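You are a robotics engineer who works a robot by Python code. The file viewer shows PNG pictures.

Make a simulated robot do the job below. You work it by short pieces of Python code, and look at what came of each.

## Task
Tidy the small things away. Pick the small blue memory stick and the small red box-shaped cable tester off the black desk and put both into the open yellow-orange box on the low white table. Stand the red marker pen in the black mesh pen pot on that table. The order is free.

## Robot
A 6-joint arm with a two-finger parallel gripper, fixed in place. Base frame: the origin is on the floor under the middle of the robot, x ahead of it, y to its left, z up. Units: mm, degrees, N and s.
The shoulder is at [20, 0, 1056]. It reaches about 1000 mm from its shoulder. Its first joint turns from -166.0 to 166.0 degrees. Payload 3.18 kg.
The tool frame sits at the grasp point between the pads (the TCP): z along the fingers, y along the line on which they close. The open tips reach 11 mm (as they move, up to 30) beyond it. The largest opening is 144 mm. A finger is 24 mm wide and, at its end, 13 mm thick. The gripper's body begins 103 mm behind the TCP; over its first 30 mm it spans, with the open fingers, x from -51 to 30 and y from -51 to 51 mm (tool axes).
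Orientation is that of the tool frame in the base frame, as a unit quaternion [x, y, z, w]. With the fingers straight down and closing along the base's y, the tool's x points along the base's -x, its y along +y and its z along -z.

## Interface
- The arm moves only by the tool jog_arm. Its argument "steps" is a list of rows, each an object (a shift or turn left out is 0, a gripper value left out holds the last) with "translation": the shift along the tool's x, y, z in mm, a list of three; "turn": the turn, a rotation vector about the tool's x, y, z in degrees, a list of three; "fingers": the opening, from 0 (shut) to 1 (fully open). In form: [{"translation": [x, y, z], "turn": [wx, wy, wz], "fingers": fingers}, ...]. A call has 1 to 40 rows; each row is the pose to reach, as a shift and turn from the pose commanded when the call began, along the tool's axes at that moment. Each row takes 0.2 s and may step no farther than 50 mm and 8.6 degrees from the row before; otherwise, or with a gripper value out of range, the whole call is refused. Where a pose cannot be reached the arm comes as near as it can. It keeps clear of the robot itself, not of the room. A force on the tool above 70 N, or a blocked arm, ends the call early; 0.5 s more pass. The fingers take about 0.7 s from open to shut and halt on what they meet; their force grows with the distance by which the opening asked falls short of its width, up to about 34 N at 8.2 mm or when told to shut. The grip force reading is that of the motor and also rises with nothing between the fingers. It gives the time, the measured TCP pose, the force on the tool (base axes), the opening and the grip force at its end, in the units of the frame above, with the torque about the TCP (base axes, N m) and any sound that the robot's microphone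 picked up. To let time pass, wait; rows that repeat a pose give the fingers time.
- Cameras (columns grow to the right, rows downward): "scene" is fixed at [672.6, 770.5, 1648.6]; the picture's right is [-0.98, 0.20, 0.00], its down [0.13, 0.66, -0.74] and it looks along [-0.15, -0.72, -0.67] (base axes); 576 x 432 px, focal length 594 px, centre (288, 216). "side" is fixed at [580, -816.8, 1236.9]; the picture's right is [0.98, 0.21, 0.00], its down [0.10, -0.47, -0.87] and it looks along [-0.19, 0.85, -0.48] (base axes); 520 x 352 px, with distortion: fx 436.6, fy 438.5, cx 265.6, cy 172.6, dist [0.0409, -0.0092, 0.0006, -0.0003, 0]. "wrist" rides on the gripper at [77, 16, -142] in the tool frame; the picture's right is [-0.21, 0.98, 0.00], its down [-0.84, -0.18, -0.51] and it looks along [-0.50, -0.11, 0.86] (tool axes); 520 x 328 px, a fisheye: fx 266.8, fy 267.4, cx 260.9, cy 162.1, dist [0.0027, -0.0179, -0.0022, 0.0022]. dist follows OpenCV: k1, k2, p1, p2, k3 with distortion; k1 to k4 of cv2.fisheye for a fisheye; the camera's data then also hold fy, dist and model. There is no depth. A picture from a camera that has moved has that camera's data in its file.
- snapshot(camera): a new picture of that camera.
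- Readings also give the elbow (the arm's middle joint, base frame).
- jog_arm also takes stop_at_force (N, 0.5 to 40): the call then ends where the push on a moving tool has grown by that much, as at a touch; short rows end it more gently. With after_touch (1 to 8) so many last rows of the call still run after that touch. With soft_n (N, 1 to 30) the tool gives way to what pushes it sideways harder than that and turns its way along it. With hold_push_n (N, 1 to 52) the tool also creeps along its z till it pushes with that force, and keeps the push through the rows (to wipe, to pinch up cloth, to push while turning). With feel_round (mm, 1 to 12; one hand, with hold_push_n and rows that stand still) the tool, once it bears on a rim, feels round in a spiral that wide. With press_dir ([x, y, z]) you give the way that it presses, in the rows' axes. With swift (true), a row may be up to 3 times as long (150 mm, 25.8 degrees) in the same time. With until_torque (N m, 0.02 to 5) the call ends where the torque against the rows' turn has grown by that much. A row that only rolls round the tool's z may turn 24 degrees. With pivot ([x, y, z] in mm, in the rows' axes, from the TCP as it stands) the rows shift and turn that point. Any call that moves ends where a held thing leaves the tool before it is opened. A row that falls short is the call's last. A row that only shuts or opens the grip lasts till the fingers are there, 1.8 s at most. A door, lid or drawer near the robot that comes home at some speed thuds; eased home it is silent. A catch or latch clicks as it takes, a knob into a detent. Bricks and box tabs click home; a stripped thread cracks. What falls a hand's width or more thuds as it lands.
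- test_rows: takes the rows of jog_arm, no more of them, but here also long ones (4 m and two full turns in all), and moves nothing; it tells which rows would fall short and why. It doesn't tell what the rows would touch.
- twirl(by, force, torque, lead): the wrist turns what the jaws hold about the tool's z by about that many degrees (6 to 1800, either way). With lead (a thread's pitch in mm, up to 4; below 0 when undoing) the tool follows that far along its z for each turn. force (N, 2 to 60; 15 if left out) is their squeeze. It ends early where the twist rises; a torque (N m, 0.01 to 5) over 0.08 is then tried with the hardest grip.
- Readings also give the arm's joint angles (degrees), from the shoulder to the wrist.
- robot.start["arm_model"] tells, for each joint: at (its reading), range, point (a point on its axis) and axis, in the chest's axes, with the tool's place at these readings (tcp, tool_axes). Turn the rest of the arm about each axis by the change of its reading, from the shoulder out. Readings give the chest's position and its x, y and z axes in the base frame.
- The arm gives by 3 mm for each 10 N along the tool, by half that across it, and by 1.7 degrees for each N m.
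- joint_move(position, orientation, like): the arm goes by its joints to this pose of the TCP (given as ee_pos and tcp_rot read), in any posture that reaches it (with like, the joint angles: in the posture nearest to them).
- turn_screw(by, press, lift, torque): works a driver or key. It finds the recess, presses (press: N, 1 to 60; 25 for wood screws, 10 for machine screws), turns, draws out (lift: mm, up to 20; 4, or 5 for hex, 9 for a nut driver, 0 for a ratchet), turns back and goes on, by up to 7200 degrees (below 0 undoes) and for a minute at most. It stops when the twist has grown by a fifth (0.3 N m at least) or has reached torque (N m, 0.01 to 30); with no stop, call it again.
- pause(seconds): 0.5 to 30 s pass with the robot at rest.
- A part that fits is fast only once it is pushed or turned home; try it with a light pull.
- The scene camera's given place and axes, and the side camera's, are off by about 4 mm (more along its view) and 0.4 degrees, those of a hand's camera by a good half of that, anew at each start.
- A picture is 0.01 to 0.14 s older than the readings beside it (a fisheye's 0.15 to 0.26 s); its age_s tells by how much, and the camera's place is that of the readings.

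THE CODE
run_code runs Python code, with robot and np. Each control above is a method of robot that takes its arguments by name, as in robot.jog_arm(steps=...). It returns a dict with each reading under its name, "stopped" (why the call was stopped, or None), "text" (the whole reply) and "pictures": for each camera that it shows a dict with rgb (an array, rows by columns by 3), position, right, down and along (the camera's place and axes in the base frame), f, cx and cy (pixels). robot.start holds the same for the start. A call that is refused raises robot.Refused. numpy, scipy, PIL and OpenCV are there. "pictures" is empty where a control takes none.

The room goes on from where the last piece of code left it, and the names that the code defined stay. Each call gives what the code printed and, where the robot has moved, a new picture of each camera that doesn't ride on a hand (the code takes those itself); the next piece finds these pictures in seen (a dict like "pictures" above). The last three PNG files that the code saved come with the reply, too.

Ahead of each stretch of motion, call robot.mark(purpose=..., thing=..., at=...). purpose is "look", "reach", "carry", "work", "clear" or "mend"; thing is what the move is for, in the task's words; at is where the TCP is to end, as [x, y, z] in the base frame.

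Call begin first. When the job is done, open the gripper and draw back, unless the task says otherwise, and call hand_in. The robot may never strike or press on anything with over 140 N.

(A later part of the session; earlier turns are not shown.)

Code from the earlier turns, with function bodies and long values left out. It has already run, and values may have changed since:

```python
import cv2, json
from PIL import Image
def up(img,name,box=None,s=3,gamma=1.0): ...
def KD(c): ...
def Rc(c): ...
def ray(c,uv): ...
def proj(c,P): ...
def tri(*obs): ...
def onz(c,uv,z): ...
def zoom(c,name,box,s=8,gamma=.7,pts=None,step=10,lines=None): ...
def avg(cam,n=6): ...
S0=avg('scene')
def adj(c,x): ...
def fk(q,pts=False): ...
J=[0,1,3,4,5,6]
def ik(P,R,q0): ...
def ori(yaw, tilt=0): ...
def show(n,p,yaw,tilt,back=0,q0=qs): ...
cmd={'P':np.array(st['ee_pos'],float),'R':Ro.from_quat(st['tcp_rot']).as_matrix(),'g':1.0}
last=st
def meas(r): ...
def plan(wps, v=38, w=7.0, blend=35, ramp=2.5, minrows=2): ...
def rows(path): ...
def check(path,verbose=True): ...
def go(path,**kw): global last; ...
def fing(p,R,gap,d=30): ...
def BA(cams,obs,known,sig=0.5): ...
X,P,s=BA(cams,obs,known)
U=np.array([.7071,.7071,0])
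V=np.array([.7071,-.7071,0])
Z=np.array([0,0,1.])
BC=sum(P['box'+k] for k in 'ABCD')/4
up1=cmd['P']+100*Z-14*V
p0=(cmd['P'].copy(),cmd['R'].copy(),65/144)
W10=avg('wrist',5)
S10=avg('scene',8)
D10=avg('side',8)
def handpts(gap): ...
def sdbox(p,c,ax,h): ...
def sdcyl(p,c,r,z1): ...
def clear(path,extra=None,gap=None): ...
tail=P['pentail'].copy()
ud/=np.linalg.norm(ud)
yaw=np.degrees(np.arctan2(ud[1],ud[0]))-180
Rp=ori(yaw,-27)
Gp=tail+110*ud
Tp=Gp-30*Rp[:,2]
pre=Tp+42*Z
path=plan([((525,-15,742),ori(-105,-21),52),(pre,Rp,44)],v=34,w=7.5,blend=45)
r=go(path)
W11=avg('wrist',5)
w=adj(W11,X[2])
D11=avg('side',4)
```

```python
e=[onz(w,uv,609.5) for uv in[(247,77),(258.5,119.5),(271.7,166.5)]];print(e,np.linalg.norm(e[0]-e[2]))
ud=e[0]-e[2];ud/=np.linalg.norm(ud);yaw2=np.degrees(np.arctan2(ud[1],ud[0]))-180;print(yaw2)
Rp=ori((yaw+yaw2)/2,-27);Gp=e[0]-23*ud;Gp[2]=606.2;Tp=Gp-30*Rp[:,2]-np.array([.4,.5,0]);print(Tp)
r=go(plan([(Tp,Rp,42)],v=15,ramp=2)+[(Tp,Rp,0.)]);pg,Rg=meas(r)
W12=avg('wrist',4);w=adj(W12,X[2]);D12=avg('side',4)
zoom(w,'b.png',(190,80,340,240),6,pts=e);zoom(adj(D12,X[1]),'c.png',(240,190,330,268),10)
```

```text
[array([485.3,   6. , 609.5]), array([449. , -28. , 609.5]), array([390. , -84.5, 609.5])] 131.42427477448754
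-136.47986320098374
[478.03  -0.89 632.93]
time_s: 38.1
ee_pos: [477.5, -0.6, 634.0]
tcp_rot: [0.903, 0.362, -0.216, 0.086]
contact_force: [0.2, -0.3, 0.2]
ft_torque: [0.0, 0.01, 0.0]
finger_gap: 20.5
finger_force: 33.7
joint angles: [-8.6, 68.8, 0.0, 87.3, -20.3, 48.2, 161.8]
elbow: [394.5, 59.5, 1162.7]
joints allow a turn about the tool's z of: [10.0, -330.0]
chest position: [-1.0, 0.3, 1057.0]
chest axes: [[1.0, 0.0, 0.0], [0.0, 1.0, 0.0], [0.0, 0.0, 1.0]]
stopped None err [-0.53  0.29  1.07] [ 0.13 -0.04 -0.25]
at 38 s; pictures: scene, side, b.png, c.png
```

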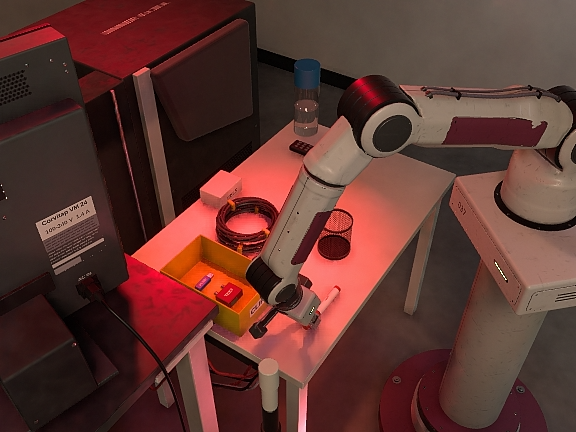

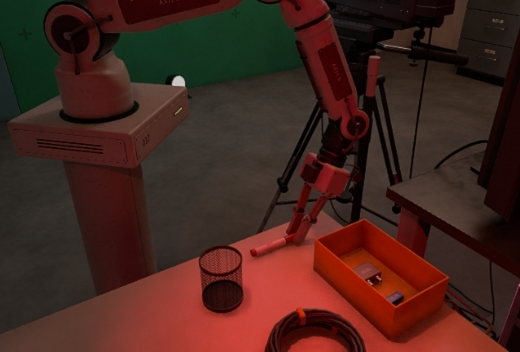

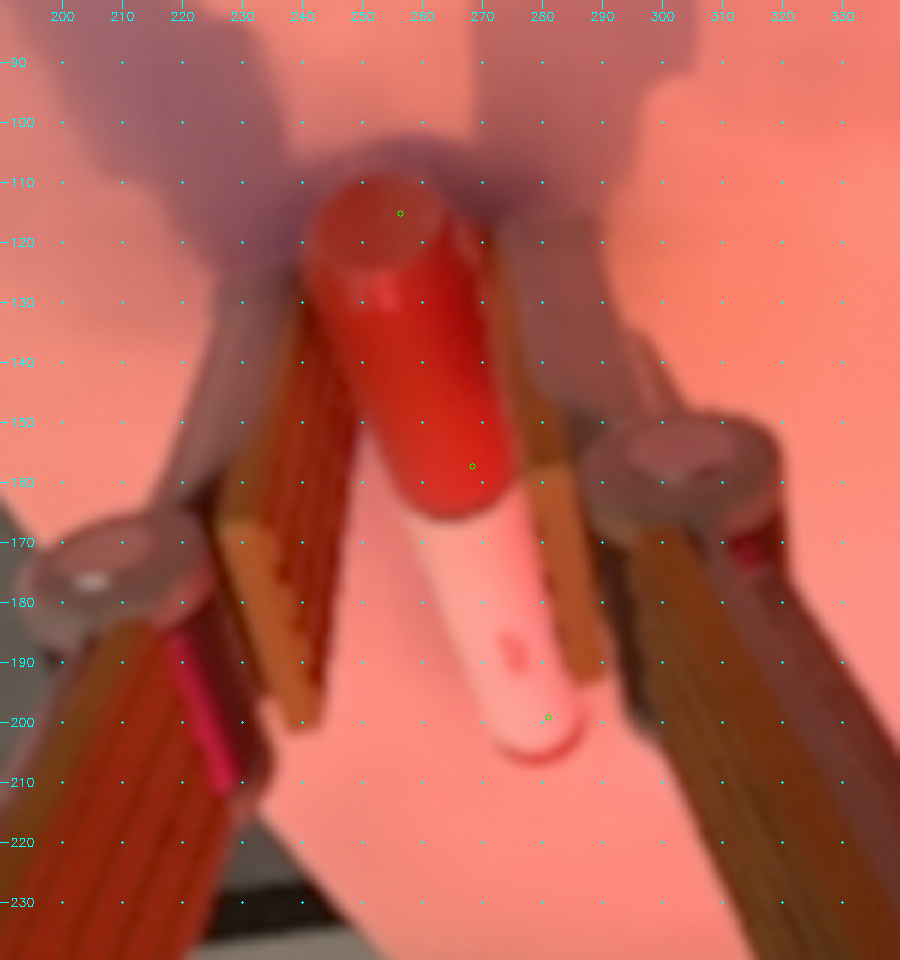

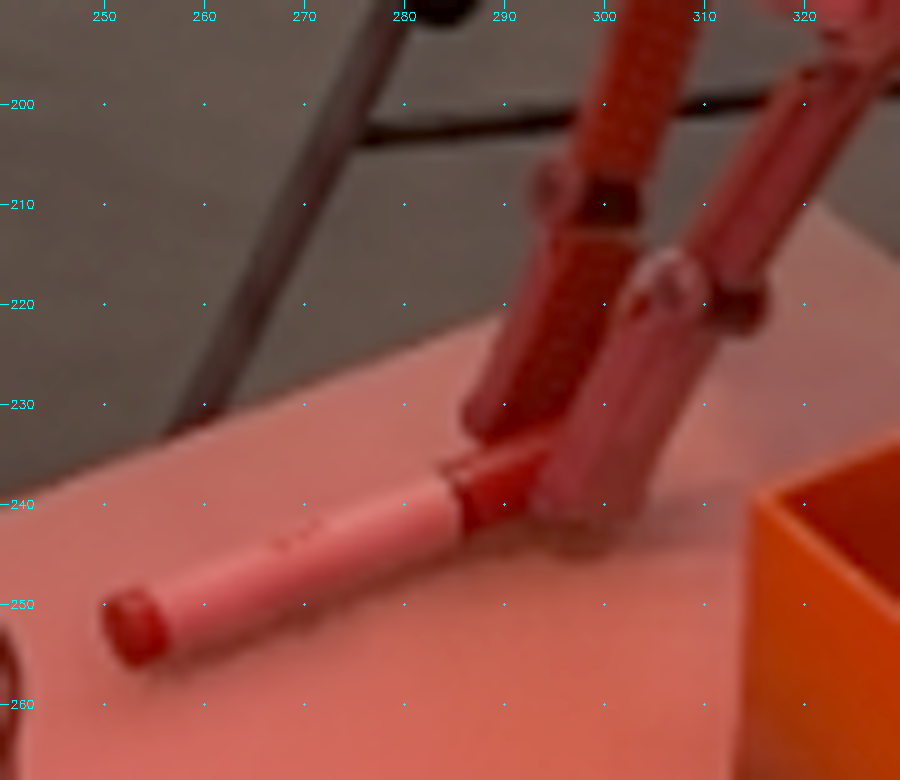

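```python
e2=[onz(w,uv,609.5) for uv in[(252.7,116.3),(279.3,200.5)]]
capT,tailT=[Rg.T@(a-pg) for a in e2];print(capT,tailT,np.linalg.norm(capT-tailT))
pot=np.array([362,-216.3,0])
Rf=ori(-148,49);ax=Rf@(capT-tailT);ax/=np.linalg.norm(ax);print('pen axis',ax,np.degrees(np.arccos(ax[2])))
h=np.r_[ax[:2],0];h/=np.linalg.norm(h)
tail_hi=pot-2*h+722*Z;tail_lo=pot-6*h+606*Z
Thi=tail_hi-Rf@tailT;Tlo=tail_lo-Rf@tailT;print(Thi,Tlo)
robot.mark(purpose='carry',thing='red marker pen',at=Tlo.round(1).tolist())
r=go(plan([(cmd['P']+35*Z,Rp)],v=15,ramp=2))
W13=avg('wrist',3);zoom(adj(W13,X[2]),'b.png',(190,80,340,240),6,pts=[meas(r)[0]+meas(r)[1]@a for a in(capT,tailT)])
path=plan([((425,-95,815),ori(-141,8)),(Thi,Rf)],v=32,w=6,blend=70,ramp=3);clear(path,tailT,20)
```

```text
[19.75 -1.75 17.46] [-99.55  -1.85  77.93] 133.75174765213353
pen axis [0.21 0.13 0.97] 14.119462048072737
[ 366.79 -215.48  848.26] [ 363.39 -217.59  732.26]
time_s: 39.5
ee_pos: [478.2, 0.3, 668.0]
tcp_rot: [0.903, 0.362, -0.215, 0.086]
contact_force: [-0.4, 0.4, -0.7]
ft_torque: [0.05, -0.03, -0.02]
finger_gap: 20.5
finger_force: 33.7
joint angles: [-8.6, 64.4, 0.0, 90.0, -19.8, 50.0, 160.9]
elbow: [388.6, 56.4, 1191.9]
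joints allow a turn about the tool's z of: [10.0, -330.0]
chest position: [-1.0, 0.3, 1057.0]
chest axes: [[1.0, 0.0, 0.0], [0.0, 1.0, 0.0], [0.0, 0.0, 1.0]]
stopped None err [0.17 1.19 0.07] [ 0.17 -0.15 -0.24]
[477.  -2. 670.] [ -8.  64.  91. -20.  49. 161.] {'desk': 72, 'box': 65, 'pot': 172, 'pole': 145, 'tab': 37, 'ped': 282} [387. -87. 645.]
[473. -10. 683.] [ -7.  60.  95. -20.  45. 160.] {'desk': 73, 'box': 71, 'pot': 164, 'pole': 165, 'tab': 50, 'ped': 273} [383. -93. 651.]
[465. -25. 705.] [ -4.  55. 103. -19.  38. 158.] {'desk': 89, 'box': 72, 'pot': 149, 'pole': 206, 'tab': 72, 'ped': 257} [ 376. -104.  662.]
[456. -40. 729.] [  0.  49. 110. -17.  31. 153.] {'desk': 123, 'box': 70, 'pot': 134, 'pole': 252, 'tab': 97, 'ped': 240} [ 370. -115.  675.]
[447. -56. 754.] [  4.  43. 116. -11.  26. 145.] {'desk': 163, 'box': 79, 'pot': 122, 'pole': 283, 'tab': 122, 'ped': 223} [ 365. -126.  688.]
[438. -72. 777.] [  9.  38. 122.  -2.  21. 132.] {'desk': 206, 'box': 96, 'pot': 115, 'pole': 315, 'tab': 146, 'ped': 206} [ 361. -136.  700.]
[429. -88. 796.] [ 15.  34. 126.  13.  18. 113.] {'desk': 241, 'box': 114, 'pot': 111, 'pole': 345, 'tab': 164, 'ped': 189} [ 357. -145.  709.]
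[ 421. -105.  811.] [ 21.  31. 129.  34.  17.  88.] {'desk': 256, 'box': 131, 'pot': 110, 'pole': 376, 'tab': 178, 'ped': 173} [ 355. -155.  715.]
[ 412. -121.  821.] [ 27.  29. 132.  55.  18.  63.] {'desk': 272, 'box': 147, 'pot': 109, 'pole': 408, 'tab': 188, 'ped': 156} [ 354. -165.  717.]
[ 404. -138.  827.] [ 33.  29. 134.  69.  23.  44.] {'desk': 288, 'box': 161, 'pot': 107, 'pole': 441, 'tab': 194, 'ped': 137} [ 354. -174.  717.]
[ 396. -155.  832.] [ 40.  30. 135.  77.  28.  31.] {'desk': 304, 'box': 176, 'pot': 107, 'pole': 464, 'tab': 199, 'ped': 120} [ 355. -184.  716.]
[ 387. -173.  836.] [ 46.  31. 135.  80.  34.  23.] {'desk': 319, 'box': 191, 'pot': 110, 'pole': 481, 'tab': 204, 'ped': 108} [ 356. -194.  716.]
[ 379. -190.  841.] [ 53.  33. 135.  80.  41.  18.] {'desk': 335, 'box': 207, 'pot': 115, 'pole': 499, 'tab': 210, 'ped': 102} [ 357. -203.  717.]
[ 372. -205.  845.] [ 58.  36. 133.  79.  47.  15.] {'desk': 350, 'box': 221, 'pot': 120, 'pole': 515, 'tab': 215, 'ped': 103} [ 359. -212.  720.]
[ 368. -214.  848.] [ 61.  37. 132.  78.  50.  14.] {'desk': 358, 'box': 229, 'pot': 123, 'pole': 524, 'tab': 218, 'ped': 105} [ 360. -216.  722.]
[ 367. -215.  848.] [ 61.  37. 132.  78.  50.  14.] {'desk': 360, 'box': 231, 'pot': 124, 'pole': 526, 'tab': 219, 'ped': 106} [ 360. -217.  722.]
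every row is in reach
at 39 s; pictures: scene, side, b.png
```

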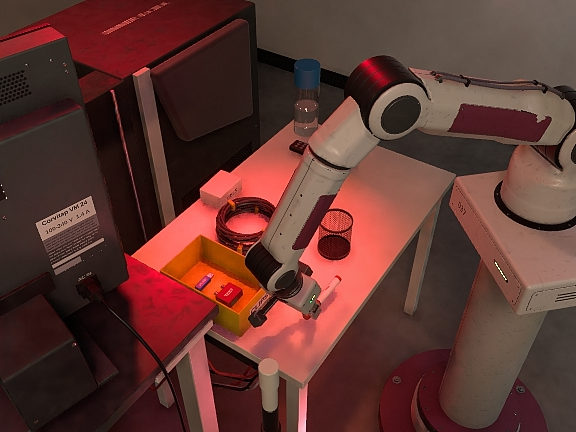

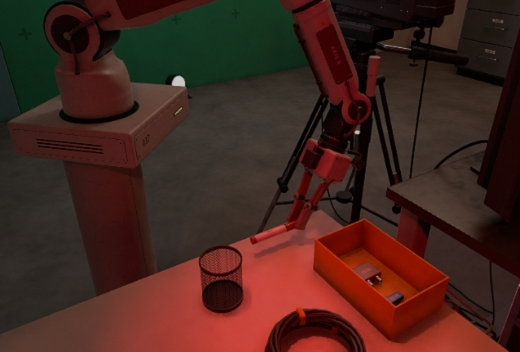

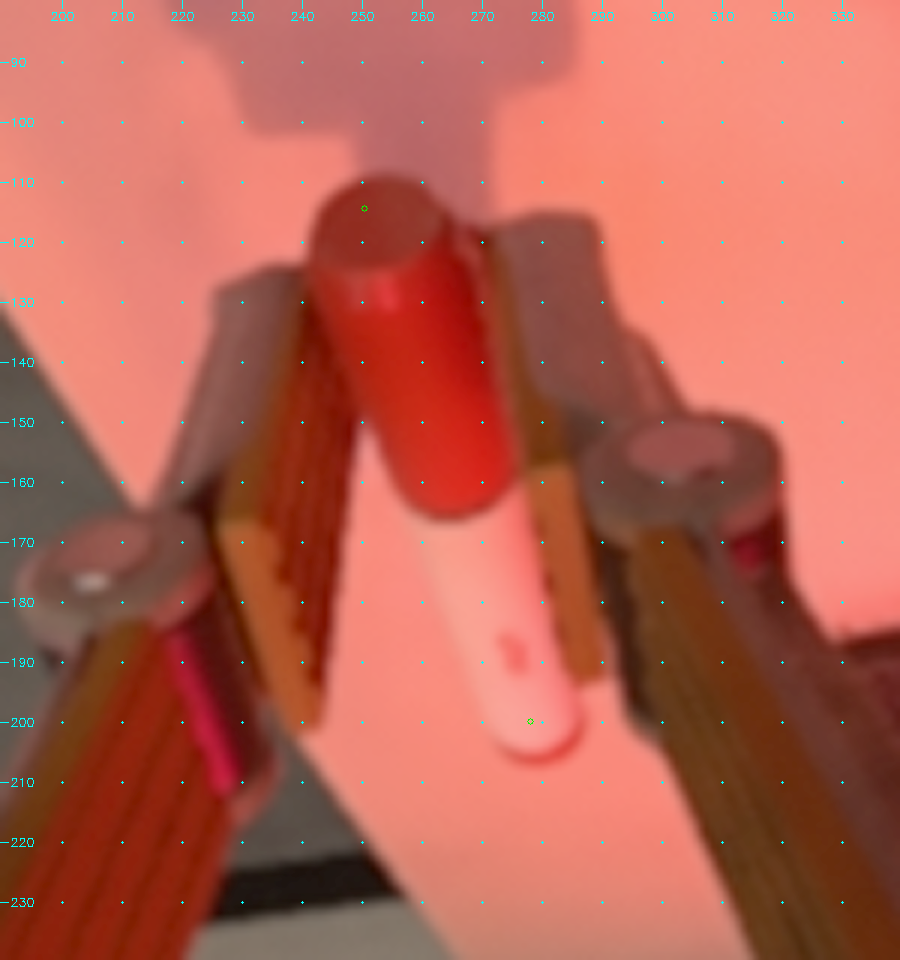

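```python
path=plan([((430,-95,830),ori(-141,6)),(Thi+2*Z,Rf)],v=30,w=5.5,blend=65,ramp=3)
print([(p+R@tailT).round(0).tolist() for p,R,g in path])
t=robot.test_rows(steps=rows(path))['text'];print(t);assert 'every row' in t
r=go(path);p,R=meas(r)
W14=avg('wrist',4);S14=avg('scene',4);D14=avg('side',4)
th=np.linspace(0,2*np.pi,41);ring=lambda z,rr=39:np.c_[pot[0]+rr*np.cos(th),pot[1]+rr*np.sin(th),z+0*th]
L=[ring(693),ring(603),np.array([p+R@capT,p+R@tailT])]
zoom(adj(W14,X[2]),'a.png',(190,80,350,260),5,lines=L);zoom(adj(S14,X[0]),'b.png',(290,130,400,270),7,lines=L);zoom(adj(D14,X[1]),'c.png',(160,150,280,320),6,lines=L)
```

```text
[[387.0, -87.0, 645.0], [384.0, -92.0, 652.0], [378.0, -102.0, 664.0], [373.0, -113.0, 678.0], [368.0, -122.0, 692.0], [365.0, -132.0, 707.0], [361.0, -141.0, 719.0], [359.0, -149.0, 728.0], [357.0, -158.0, 732.0], [356.0, -166.0, 732.0], [355.0, -174.0, 729.0], [355.0, -182.0, 726.0], [356.0, -190.0, 724.0], [357.0, -198.0, 723.0], [358.0, -206.0, 722.0], [359.0, -213.0, 723.0], [360.0, -217.0, 724.0], [360.0, -217.0, 724.0]]
every row is in reach
time_s: 43.5
ee_pos: [366.4, -216.6, 848.6]
tcp_rot: [0.876, 0.25, 0.397, -0.114]
contact_force: [-0.1, 0.4, -0.2]
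ft_torque: [-0.01, 0.02, 0.03]
finger_gap: 20.5
finger_force: 33.8
joint angles: [61.1, 37.0, 0.0, 132.3, 77.9, 50.2, 14.0]
elbow: [150.4, -231.4, 1347.7]
joints allow a turn about the tool's z of: [150.0, -180.0]
chest position: [-1.0, 0.3, 1057.0]
chest axes: [[1.0, 0.0, 0.0], [0.0, 1.0, 0.0], [0.0, 0.0, 1.0]]
stopped None err [-0.39 -1.12 -1.66] [-0.06  0.22 -0.11]
at 43 s; pictures: scene, side, a.png, b.png, c.png
```

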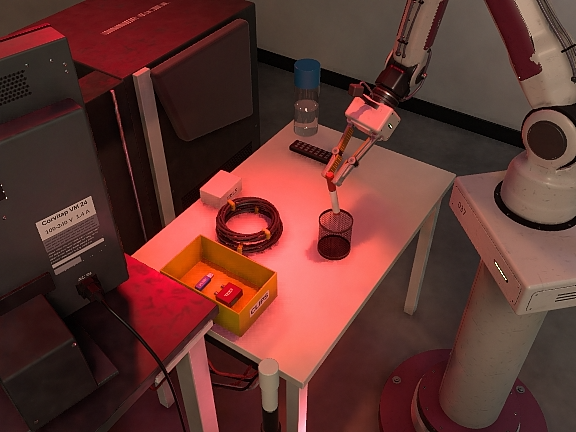

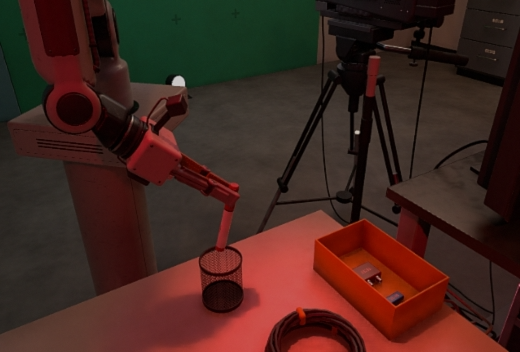

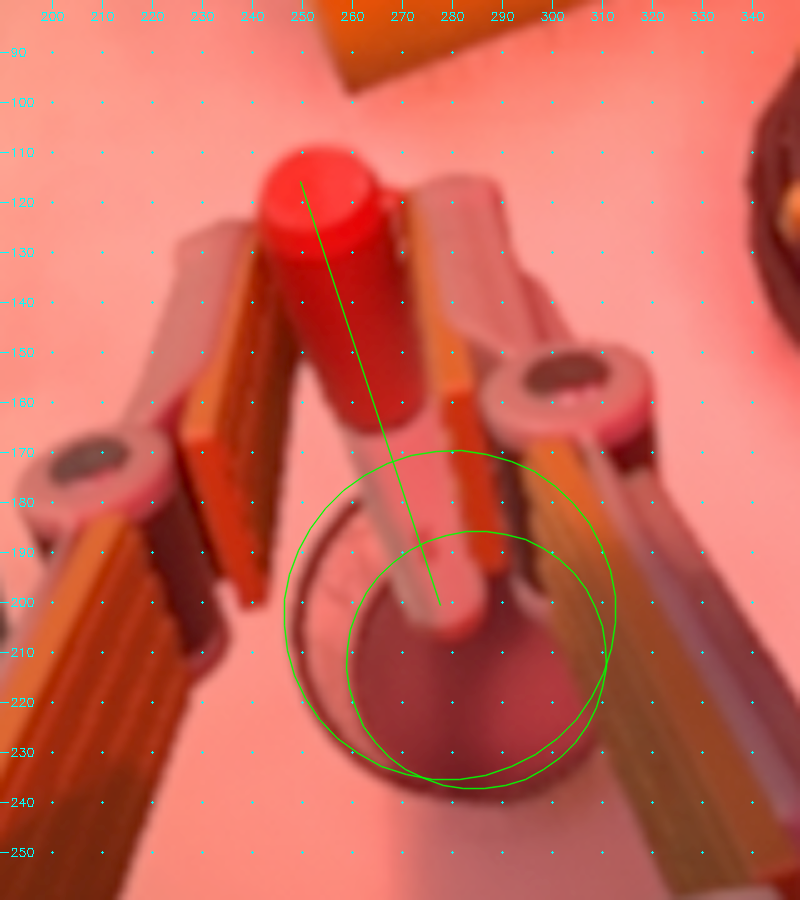

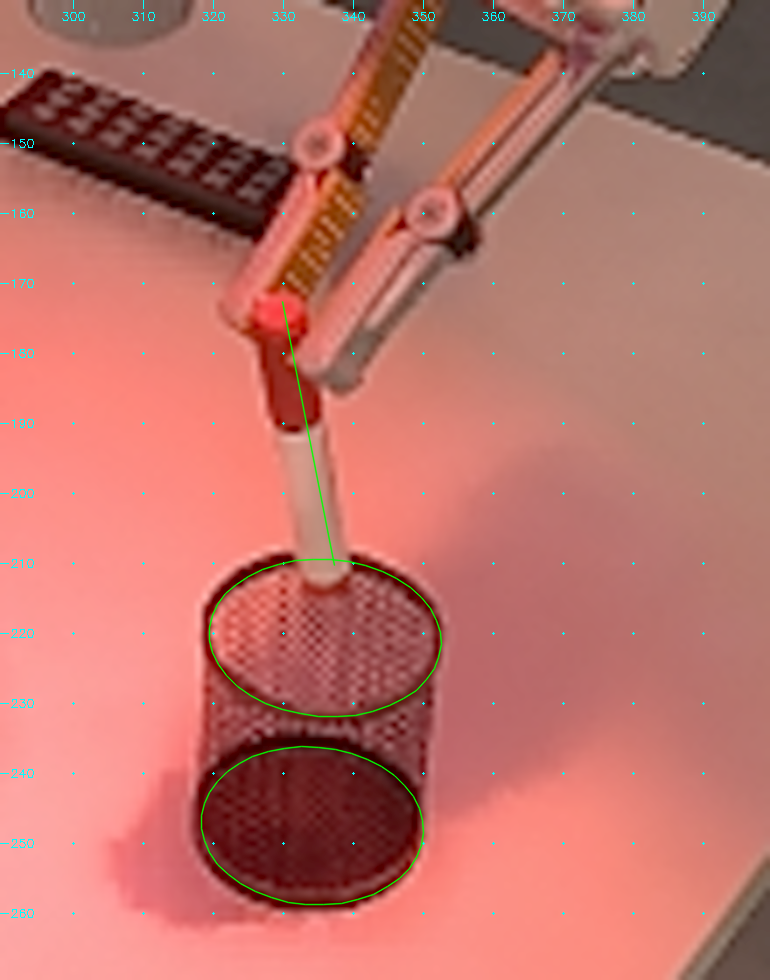

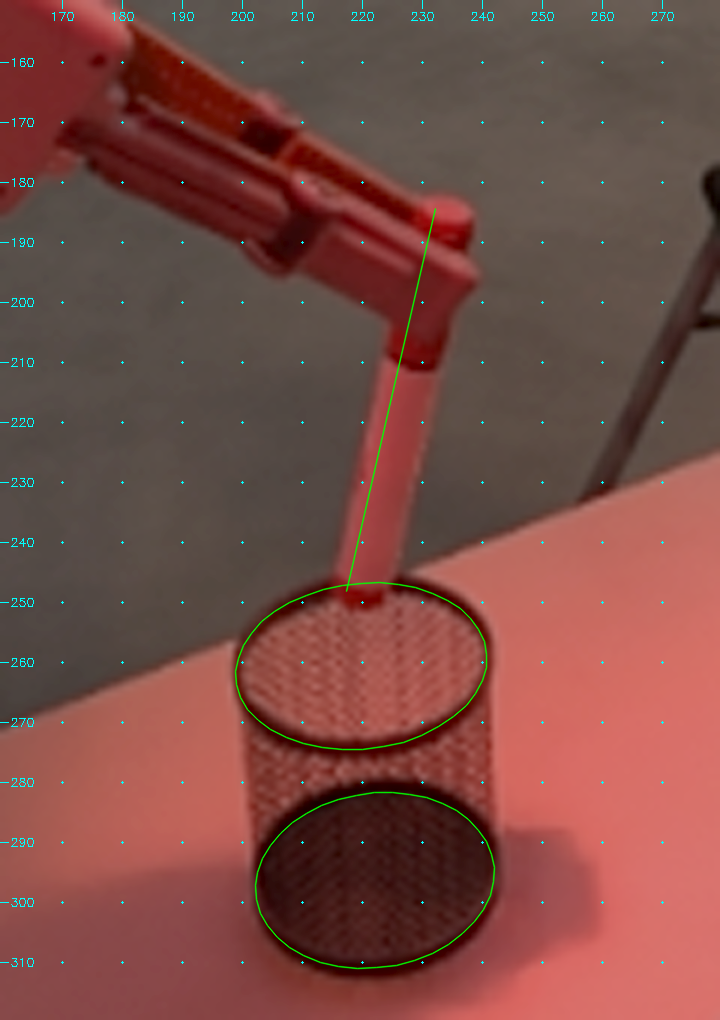

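```python
Tl=Tlo-1*h;Tl[2]=742
r=go(plan([(Tl,Rf)],v=26,ramp=2.5))
if not r['stopped']:
    r=go([(Tl-k*Z,Rf,cmd['g']) for k in(3,6,8,10,12,14)],stop_at_force=2)
W15=avg('wrist',4);S15=avg('scene',4);D15=avg('side',4)
zoom(W15,'a.png',(190,80,350,260),5);zoom(S15,'b.png',(290,160,400,270),7);zoom(D15,'c.png',(160,200,280,320),7)
```

```text
time_s: 45.4
ee_pos: [361.5, -217.8, 741.3]
tcp_rot: [0.876, 0.25, 0.397, -0.114]
contact_force: [-0.2, -0.2, 0.4]
ft_torque: [0.03, 0.02, -0.02]
finger_gap: 20.5
finger_force: 33.7
joint angles: [62.0, 54.4, 0.0, 128.1, 88.2, 48.6, -3.2]
elbow: [176.7, -304.9, 1254.4]
joints allow a turn about the tool's z of: [170.0, -170.0]
chest position: [-1.0, 0.3, 1057.0]
chest axes: [[1.0, 0.0, 0.0], [0.0, 1.0, 0.0], [0.0, 0.0, 1.0]]
stopped None err [-1.04  0.32 -0.7 ] [-0.06  0.22 -0.11]
time_s: 46.9
ee_pos: [361.7, -218.7, 732.7]
tcp_rot: [0.876, 0.25, 0.397, -0.114]
contact_force: [0.3, -0.2, 1.2]
ft_torque: [0.0, -0.01, 0.03]
finger_gap: 20.5
finger_force: 33.6
joint angles: [62.0, 55.6, 0.0, 127.5, 88.9, 48.7, -4.1]
elbow: [183.5, -304.8, 1248.7]
joints allow a turn about the tool's z of: [170.0, -170.0]
chest position: [-1.0, 0.3, 1057.0]
chest axes: [[1.0, 0.0, 0.0], [0.0, 1.0, 0.0], [0.0, 0.0, 1.0]]
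stopped in row 5: the force on the tool changed by as much as was asked; the commanded pose now lies on the row's line, as far along as the tool got
stopped stopped in row 5: the force on the tool changed by as much as was asked; the commanded pose now lies on the row's line, as far along as the tool got err [-0.84 -0.58  4.7 ] [-0.06  0.22 -0.11]
at 47 s; pictures: scene, side, a.png, b.png, c.png
```

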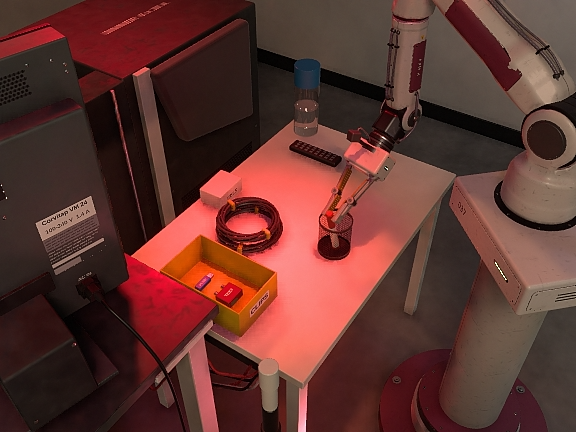

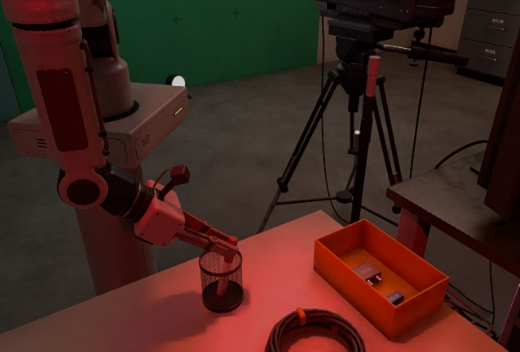

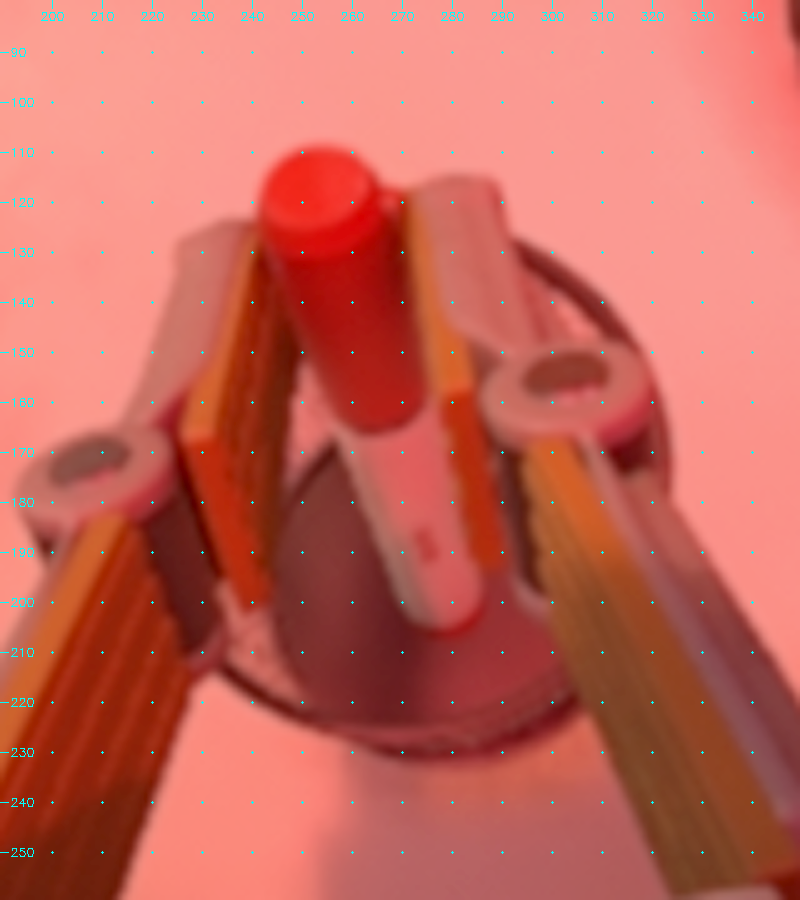

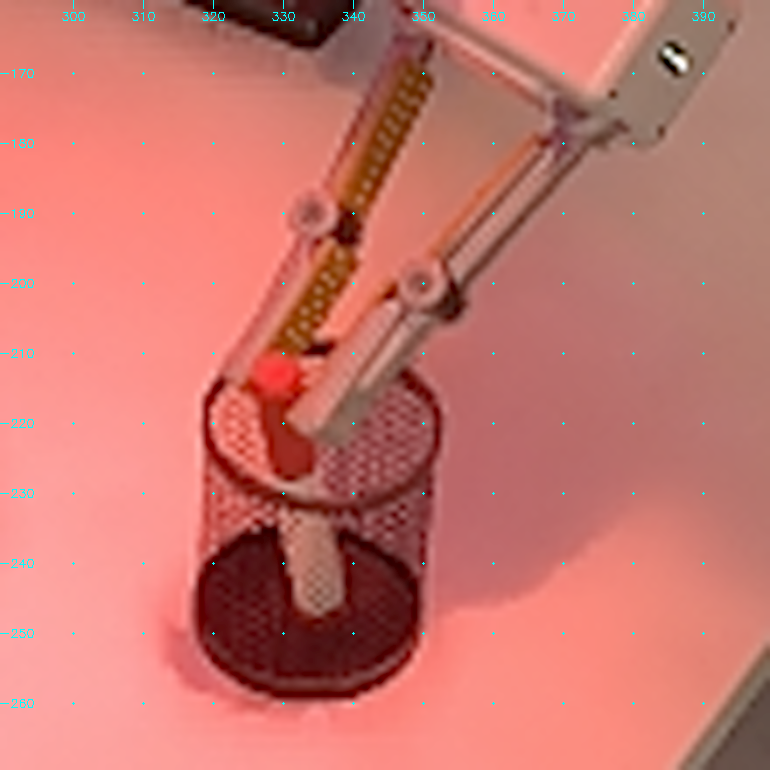

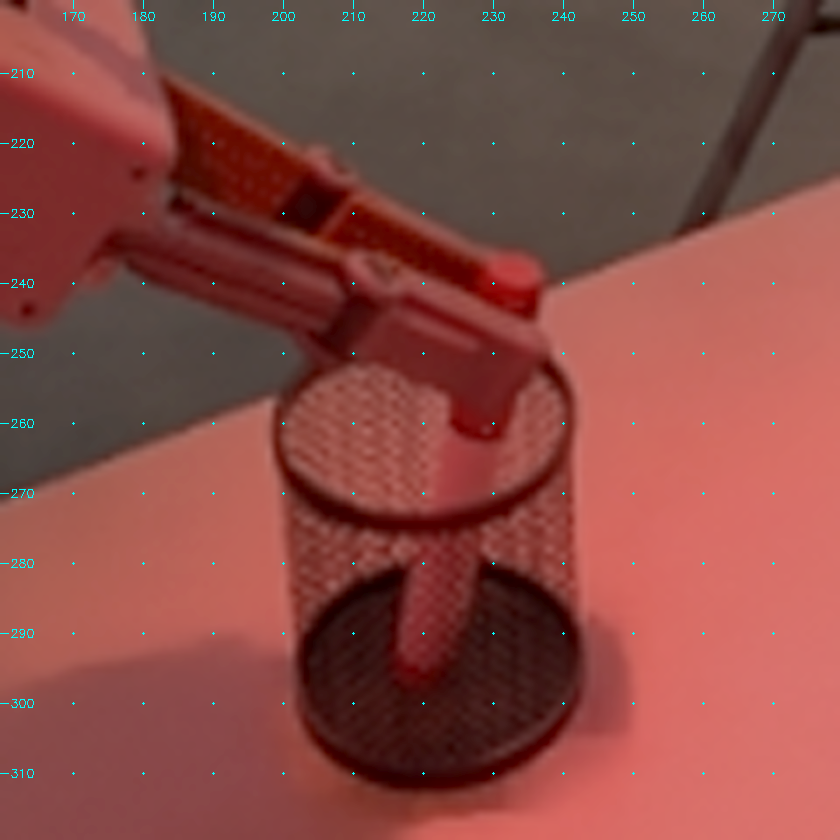

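```python
end=cmd['P']+140*Z-22*h
robot.mark(purpose='clear',thing='red marker pen',at=end.round(1).tolist())
p0=(cmd['P'].copy(),cmd['R'].copy(),42/144);cmd['g']=42/144
path=[p0]+plan([(cmd['P']+45*Z-18*h,cmd['R'],55),(end,ori(-146,40),144)],v=30,ramp=2.5)
t=robot.test_rows(steps=rows(path))['text'];print(t);assert 'every row' in t
r=go(path)
W16=avg('wrist',4);S16=avg('scene',6);D16=avg('side',6)
zoom(W16,'a.png',(0,0,520,328),2,step=40)
Image.fromarray(np.hstack([cv2.resize(c['rgb'][40:400,110:400],None,fx=2.6,fy=2.6,interpolation=cv2.INTER_CUBIC) for c in(S0,S16)])).save('b.png')
zoom(D16,'c.png',(180,160,470,350),4,step=20)
```

```text
every row is in reach
time_s: 49.5
ee_pos: [342.3, -230.1, 874.5]
tcp_rot: [0.898, 0.274, 0.329, -0.102]
contact_force: [0.5, 0.3, -0.7]
ft_torque: [0.0, 0.0, 0.01]
finger_gap: 143.6
finger_force: 0.0
joint angles: [61.2, 29.0, 0.0, 131.5, 64.4, 45.6, 27.8]
elbow: [127.1, -197.8, 1385.7]
joints allow a turn about the tool's z of: [140.0, -200.0]
chest position: [-1.0, 0.3, 1057.0]
chest axes: [[1.0, 0.0, 0.0], [0.0, 1.0, 0.0], [0.0, 0.0, 1.0]]
stopped None err [-0.71  0.21  1.8 ] [ 0.3  -0.15 -0.  ]
at 50 s; pictures: scene, side, a.png, b.png, c.png
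```

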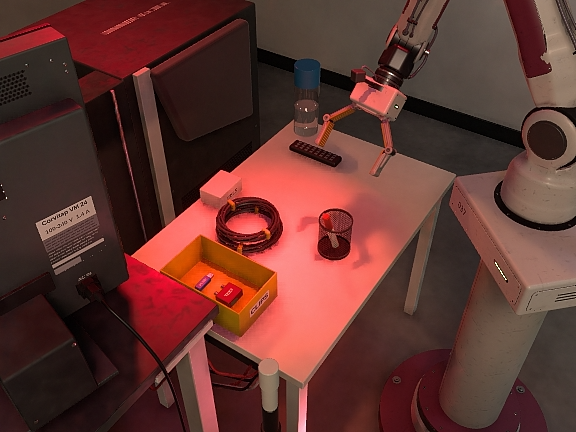

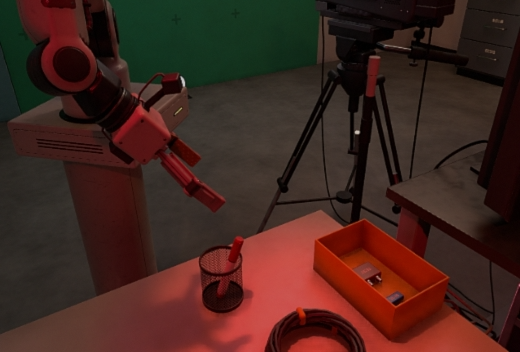

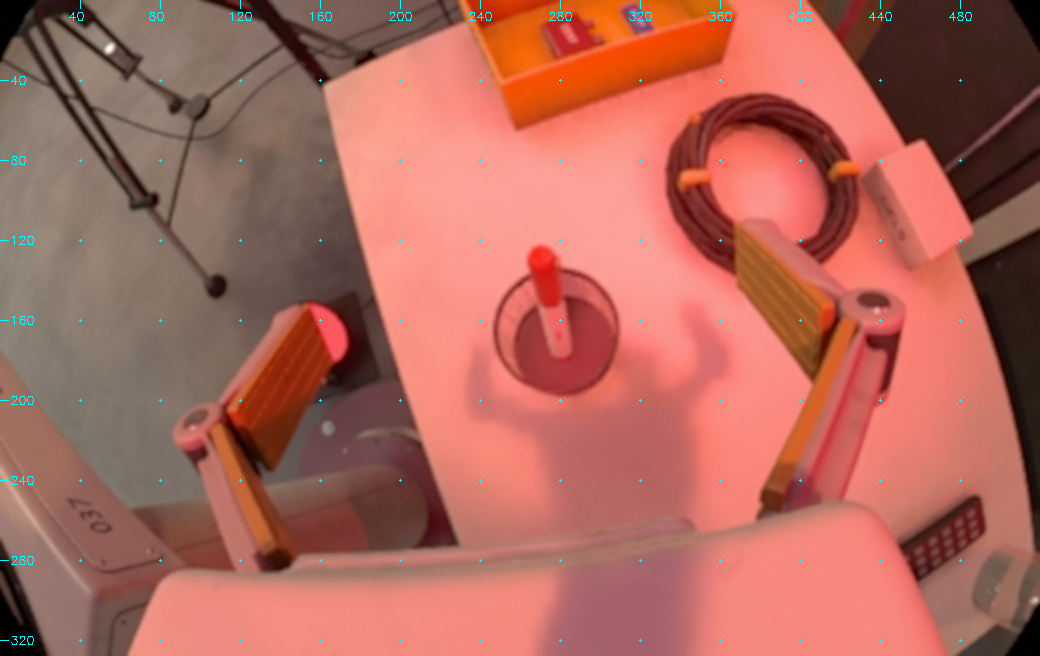

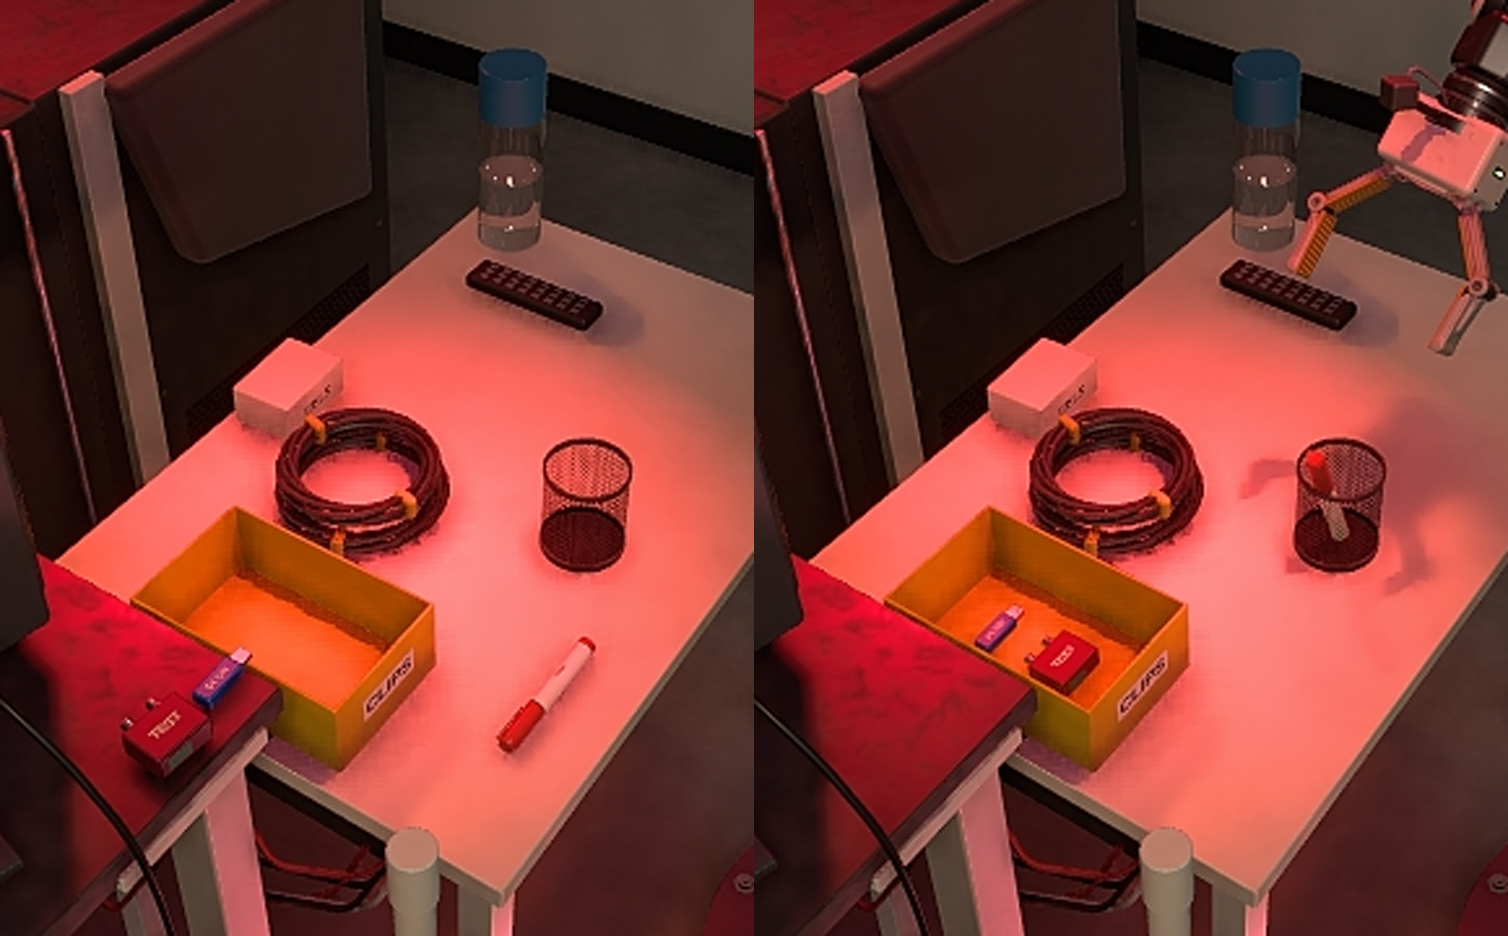

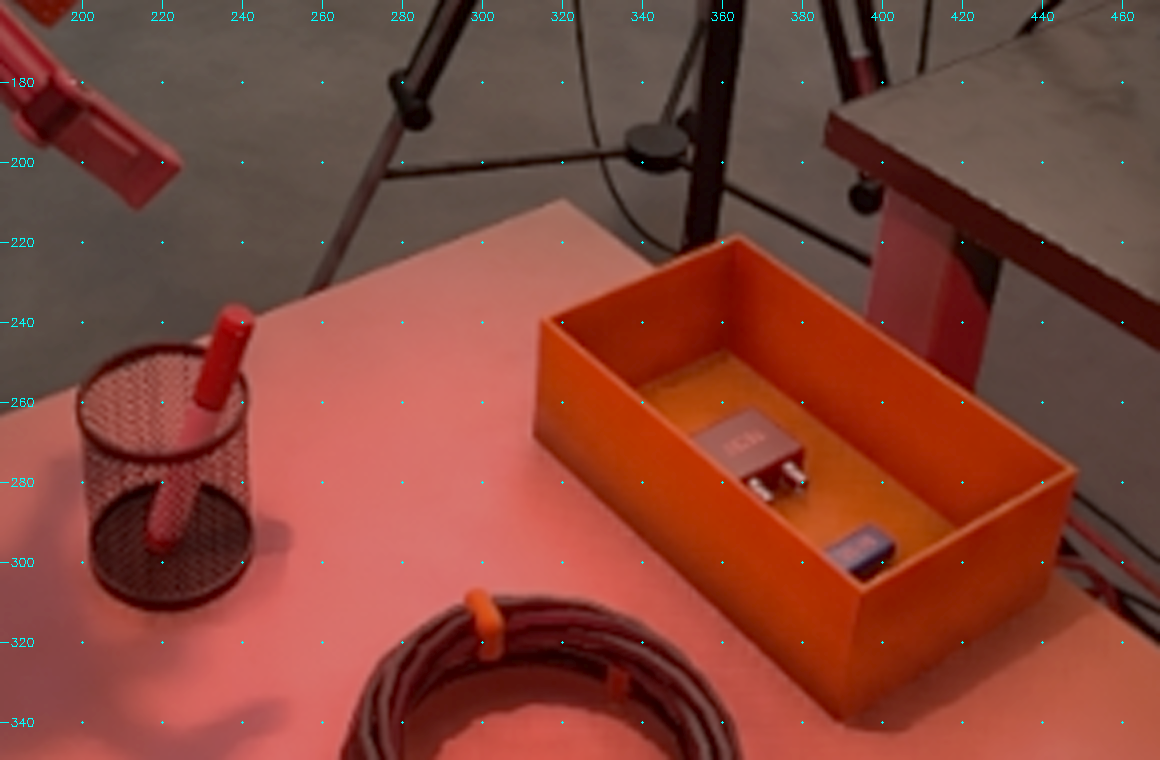

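Request:
hand_in()

```text
Handed in.
```

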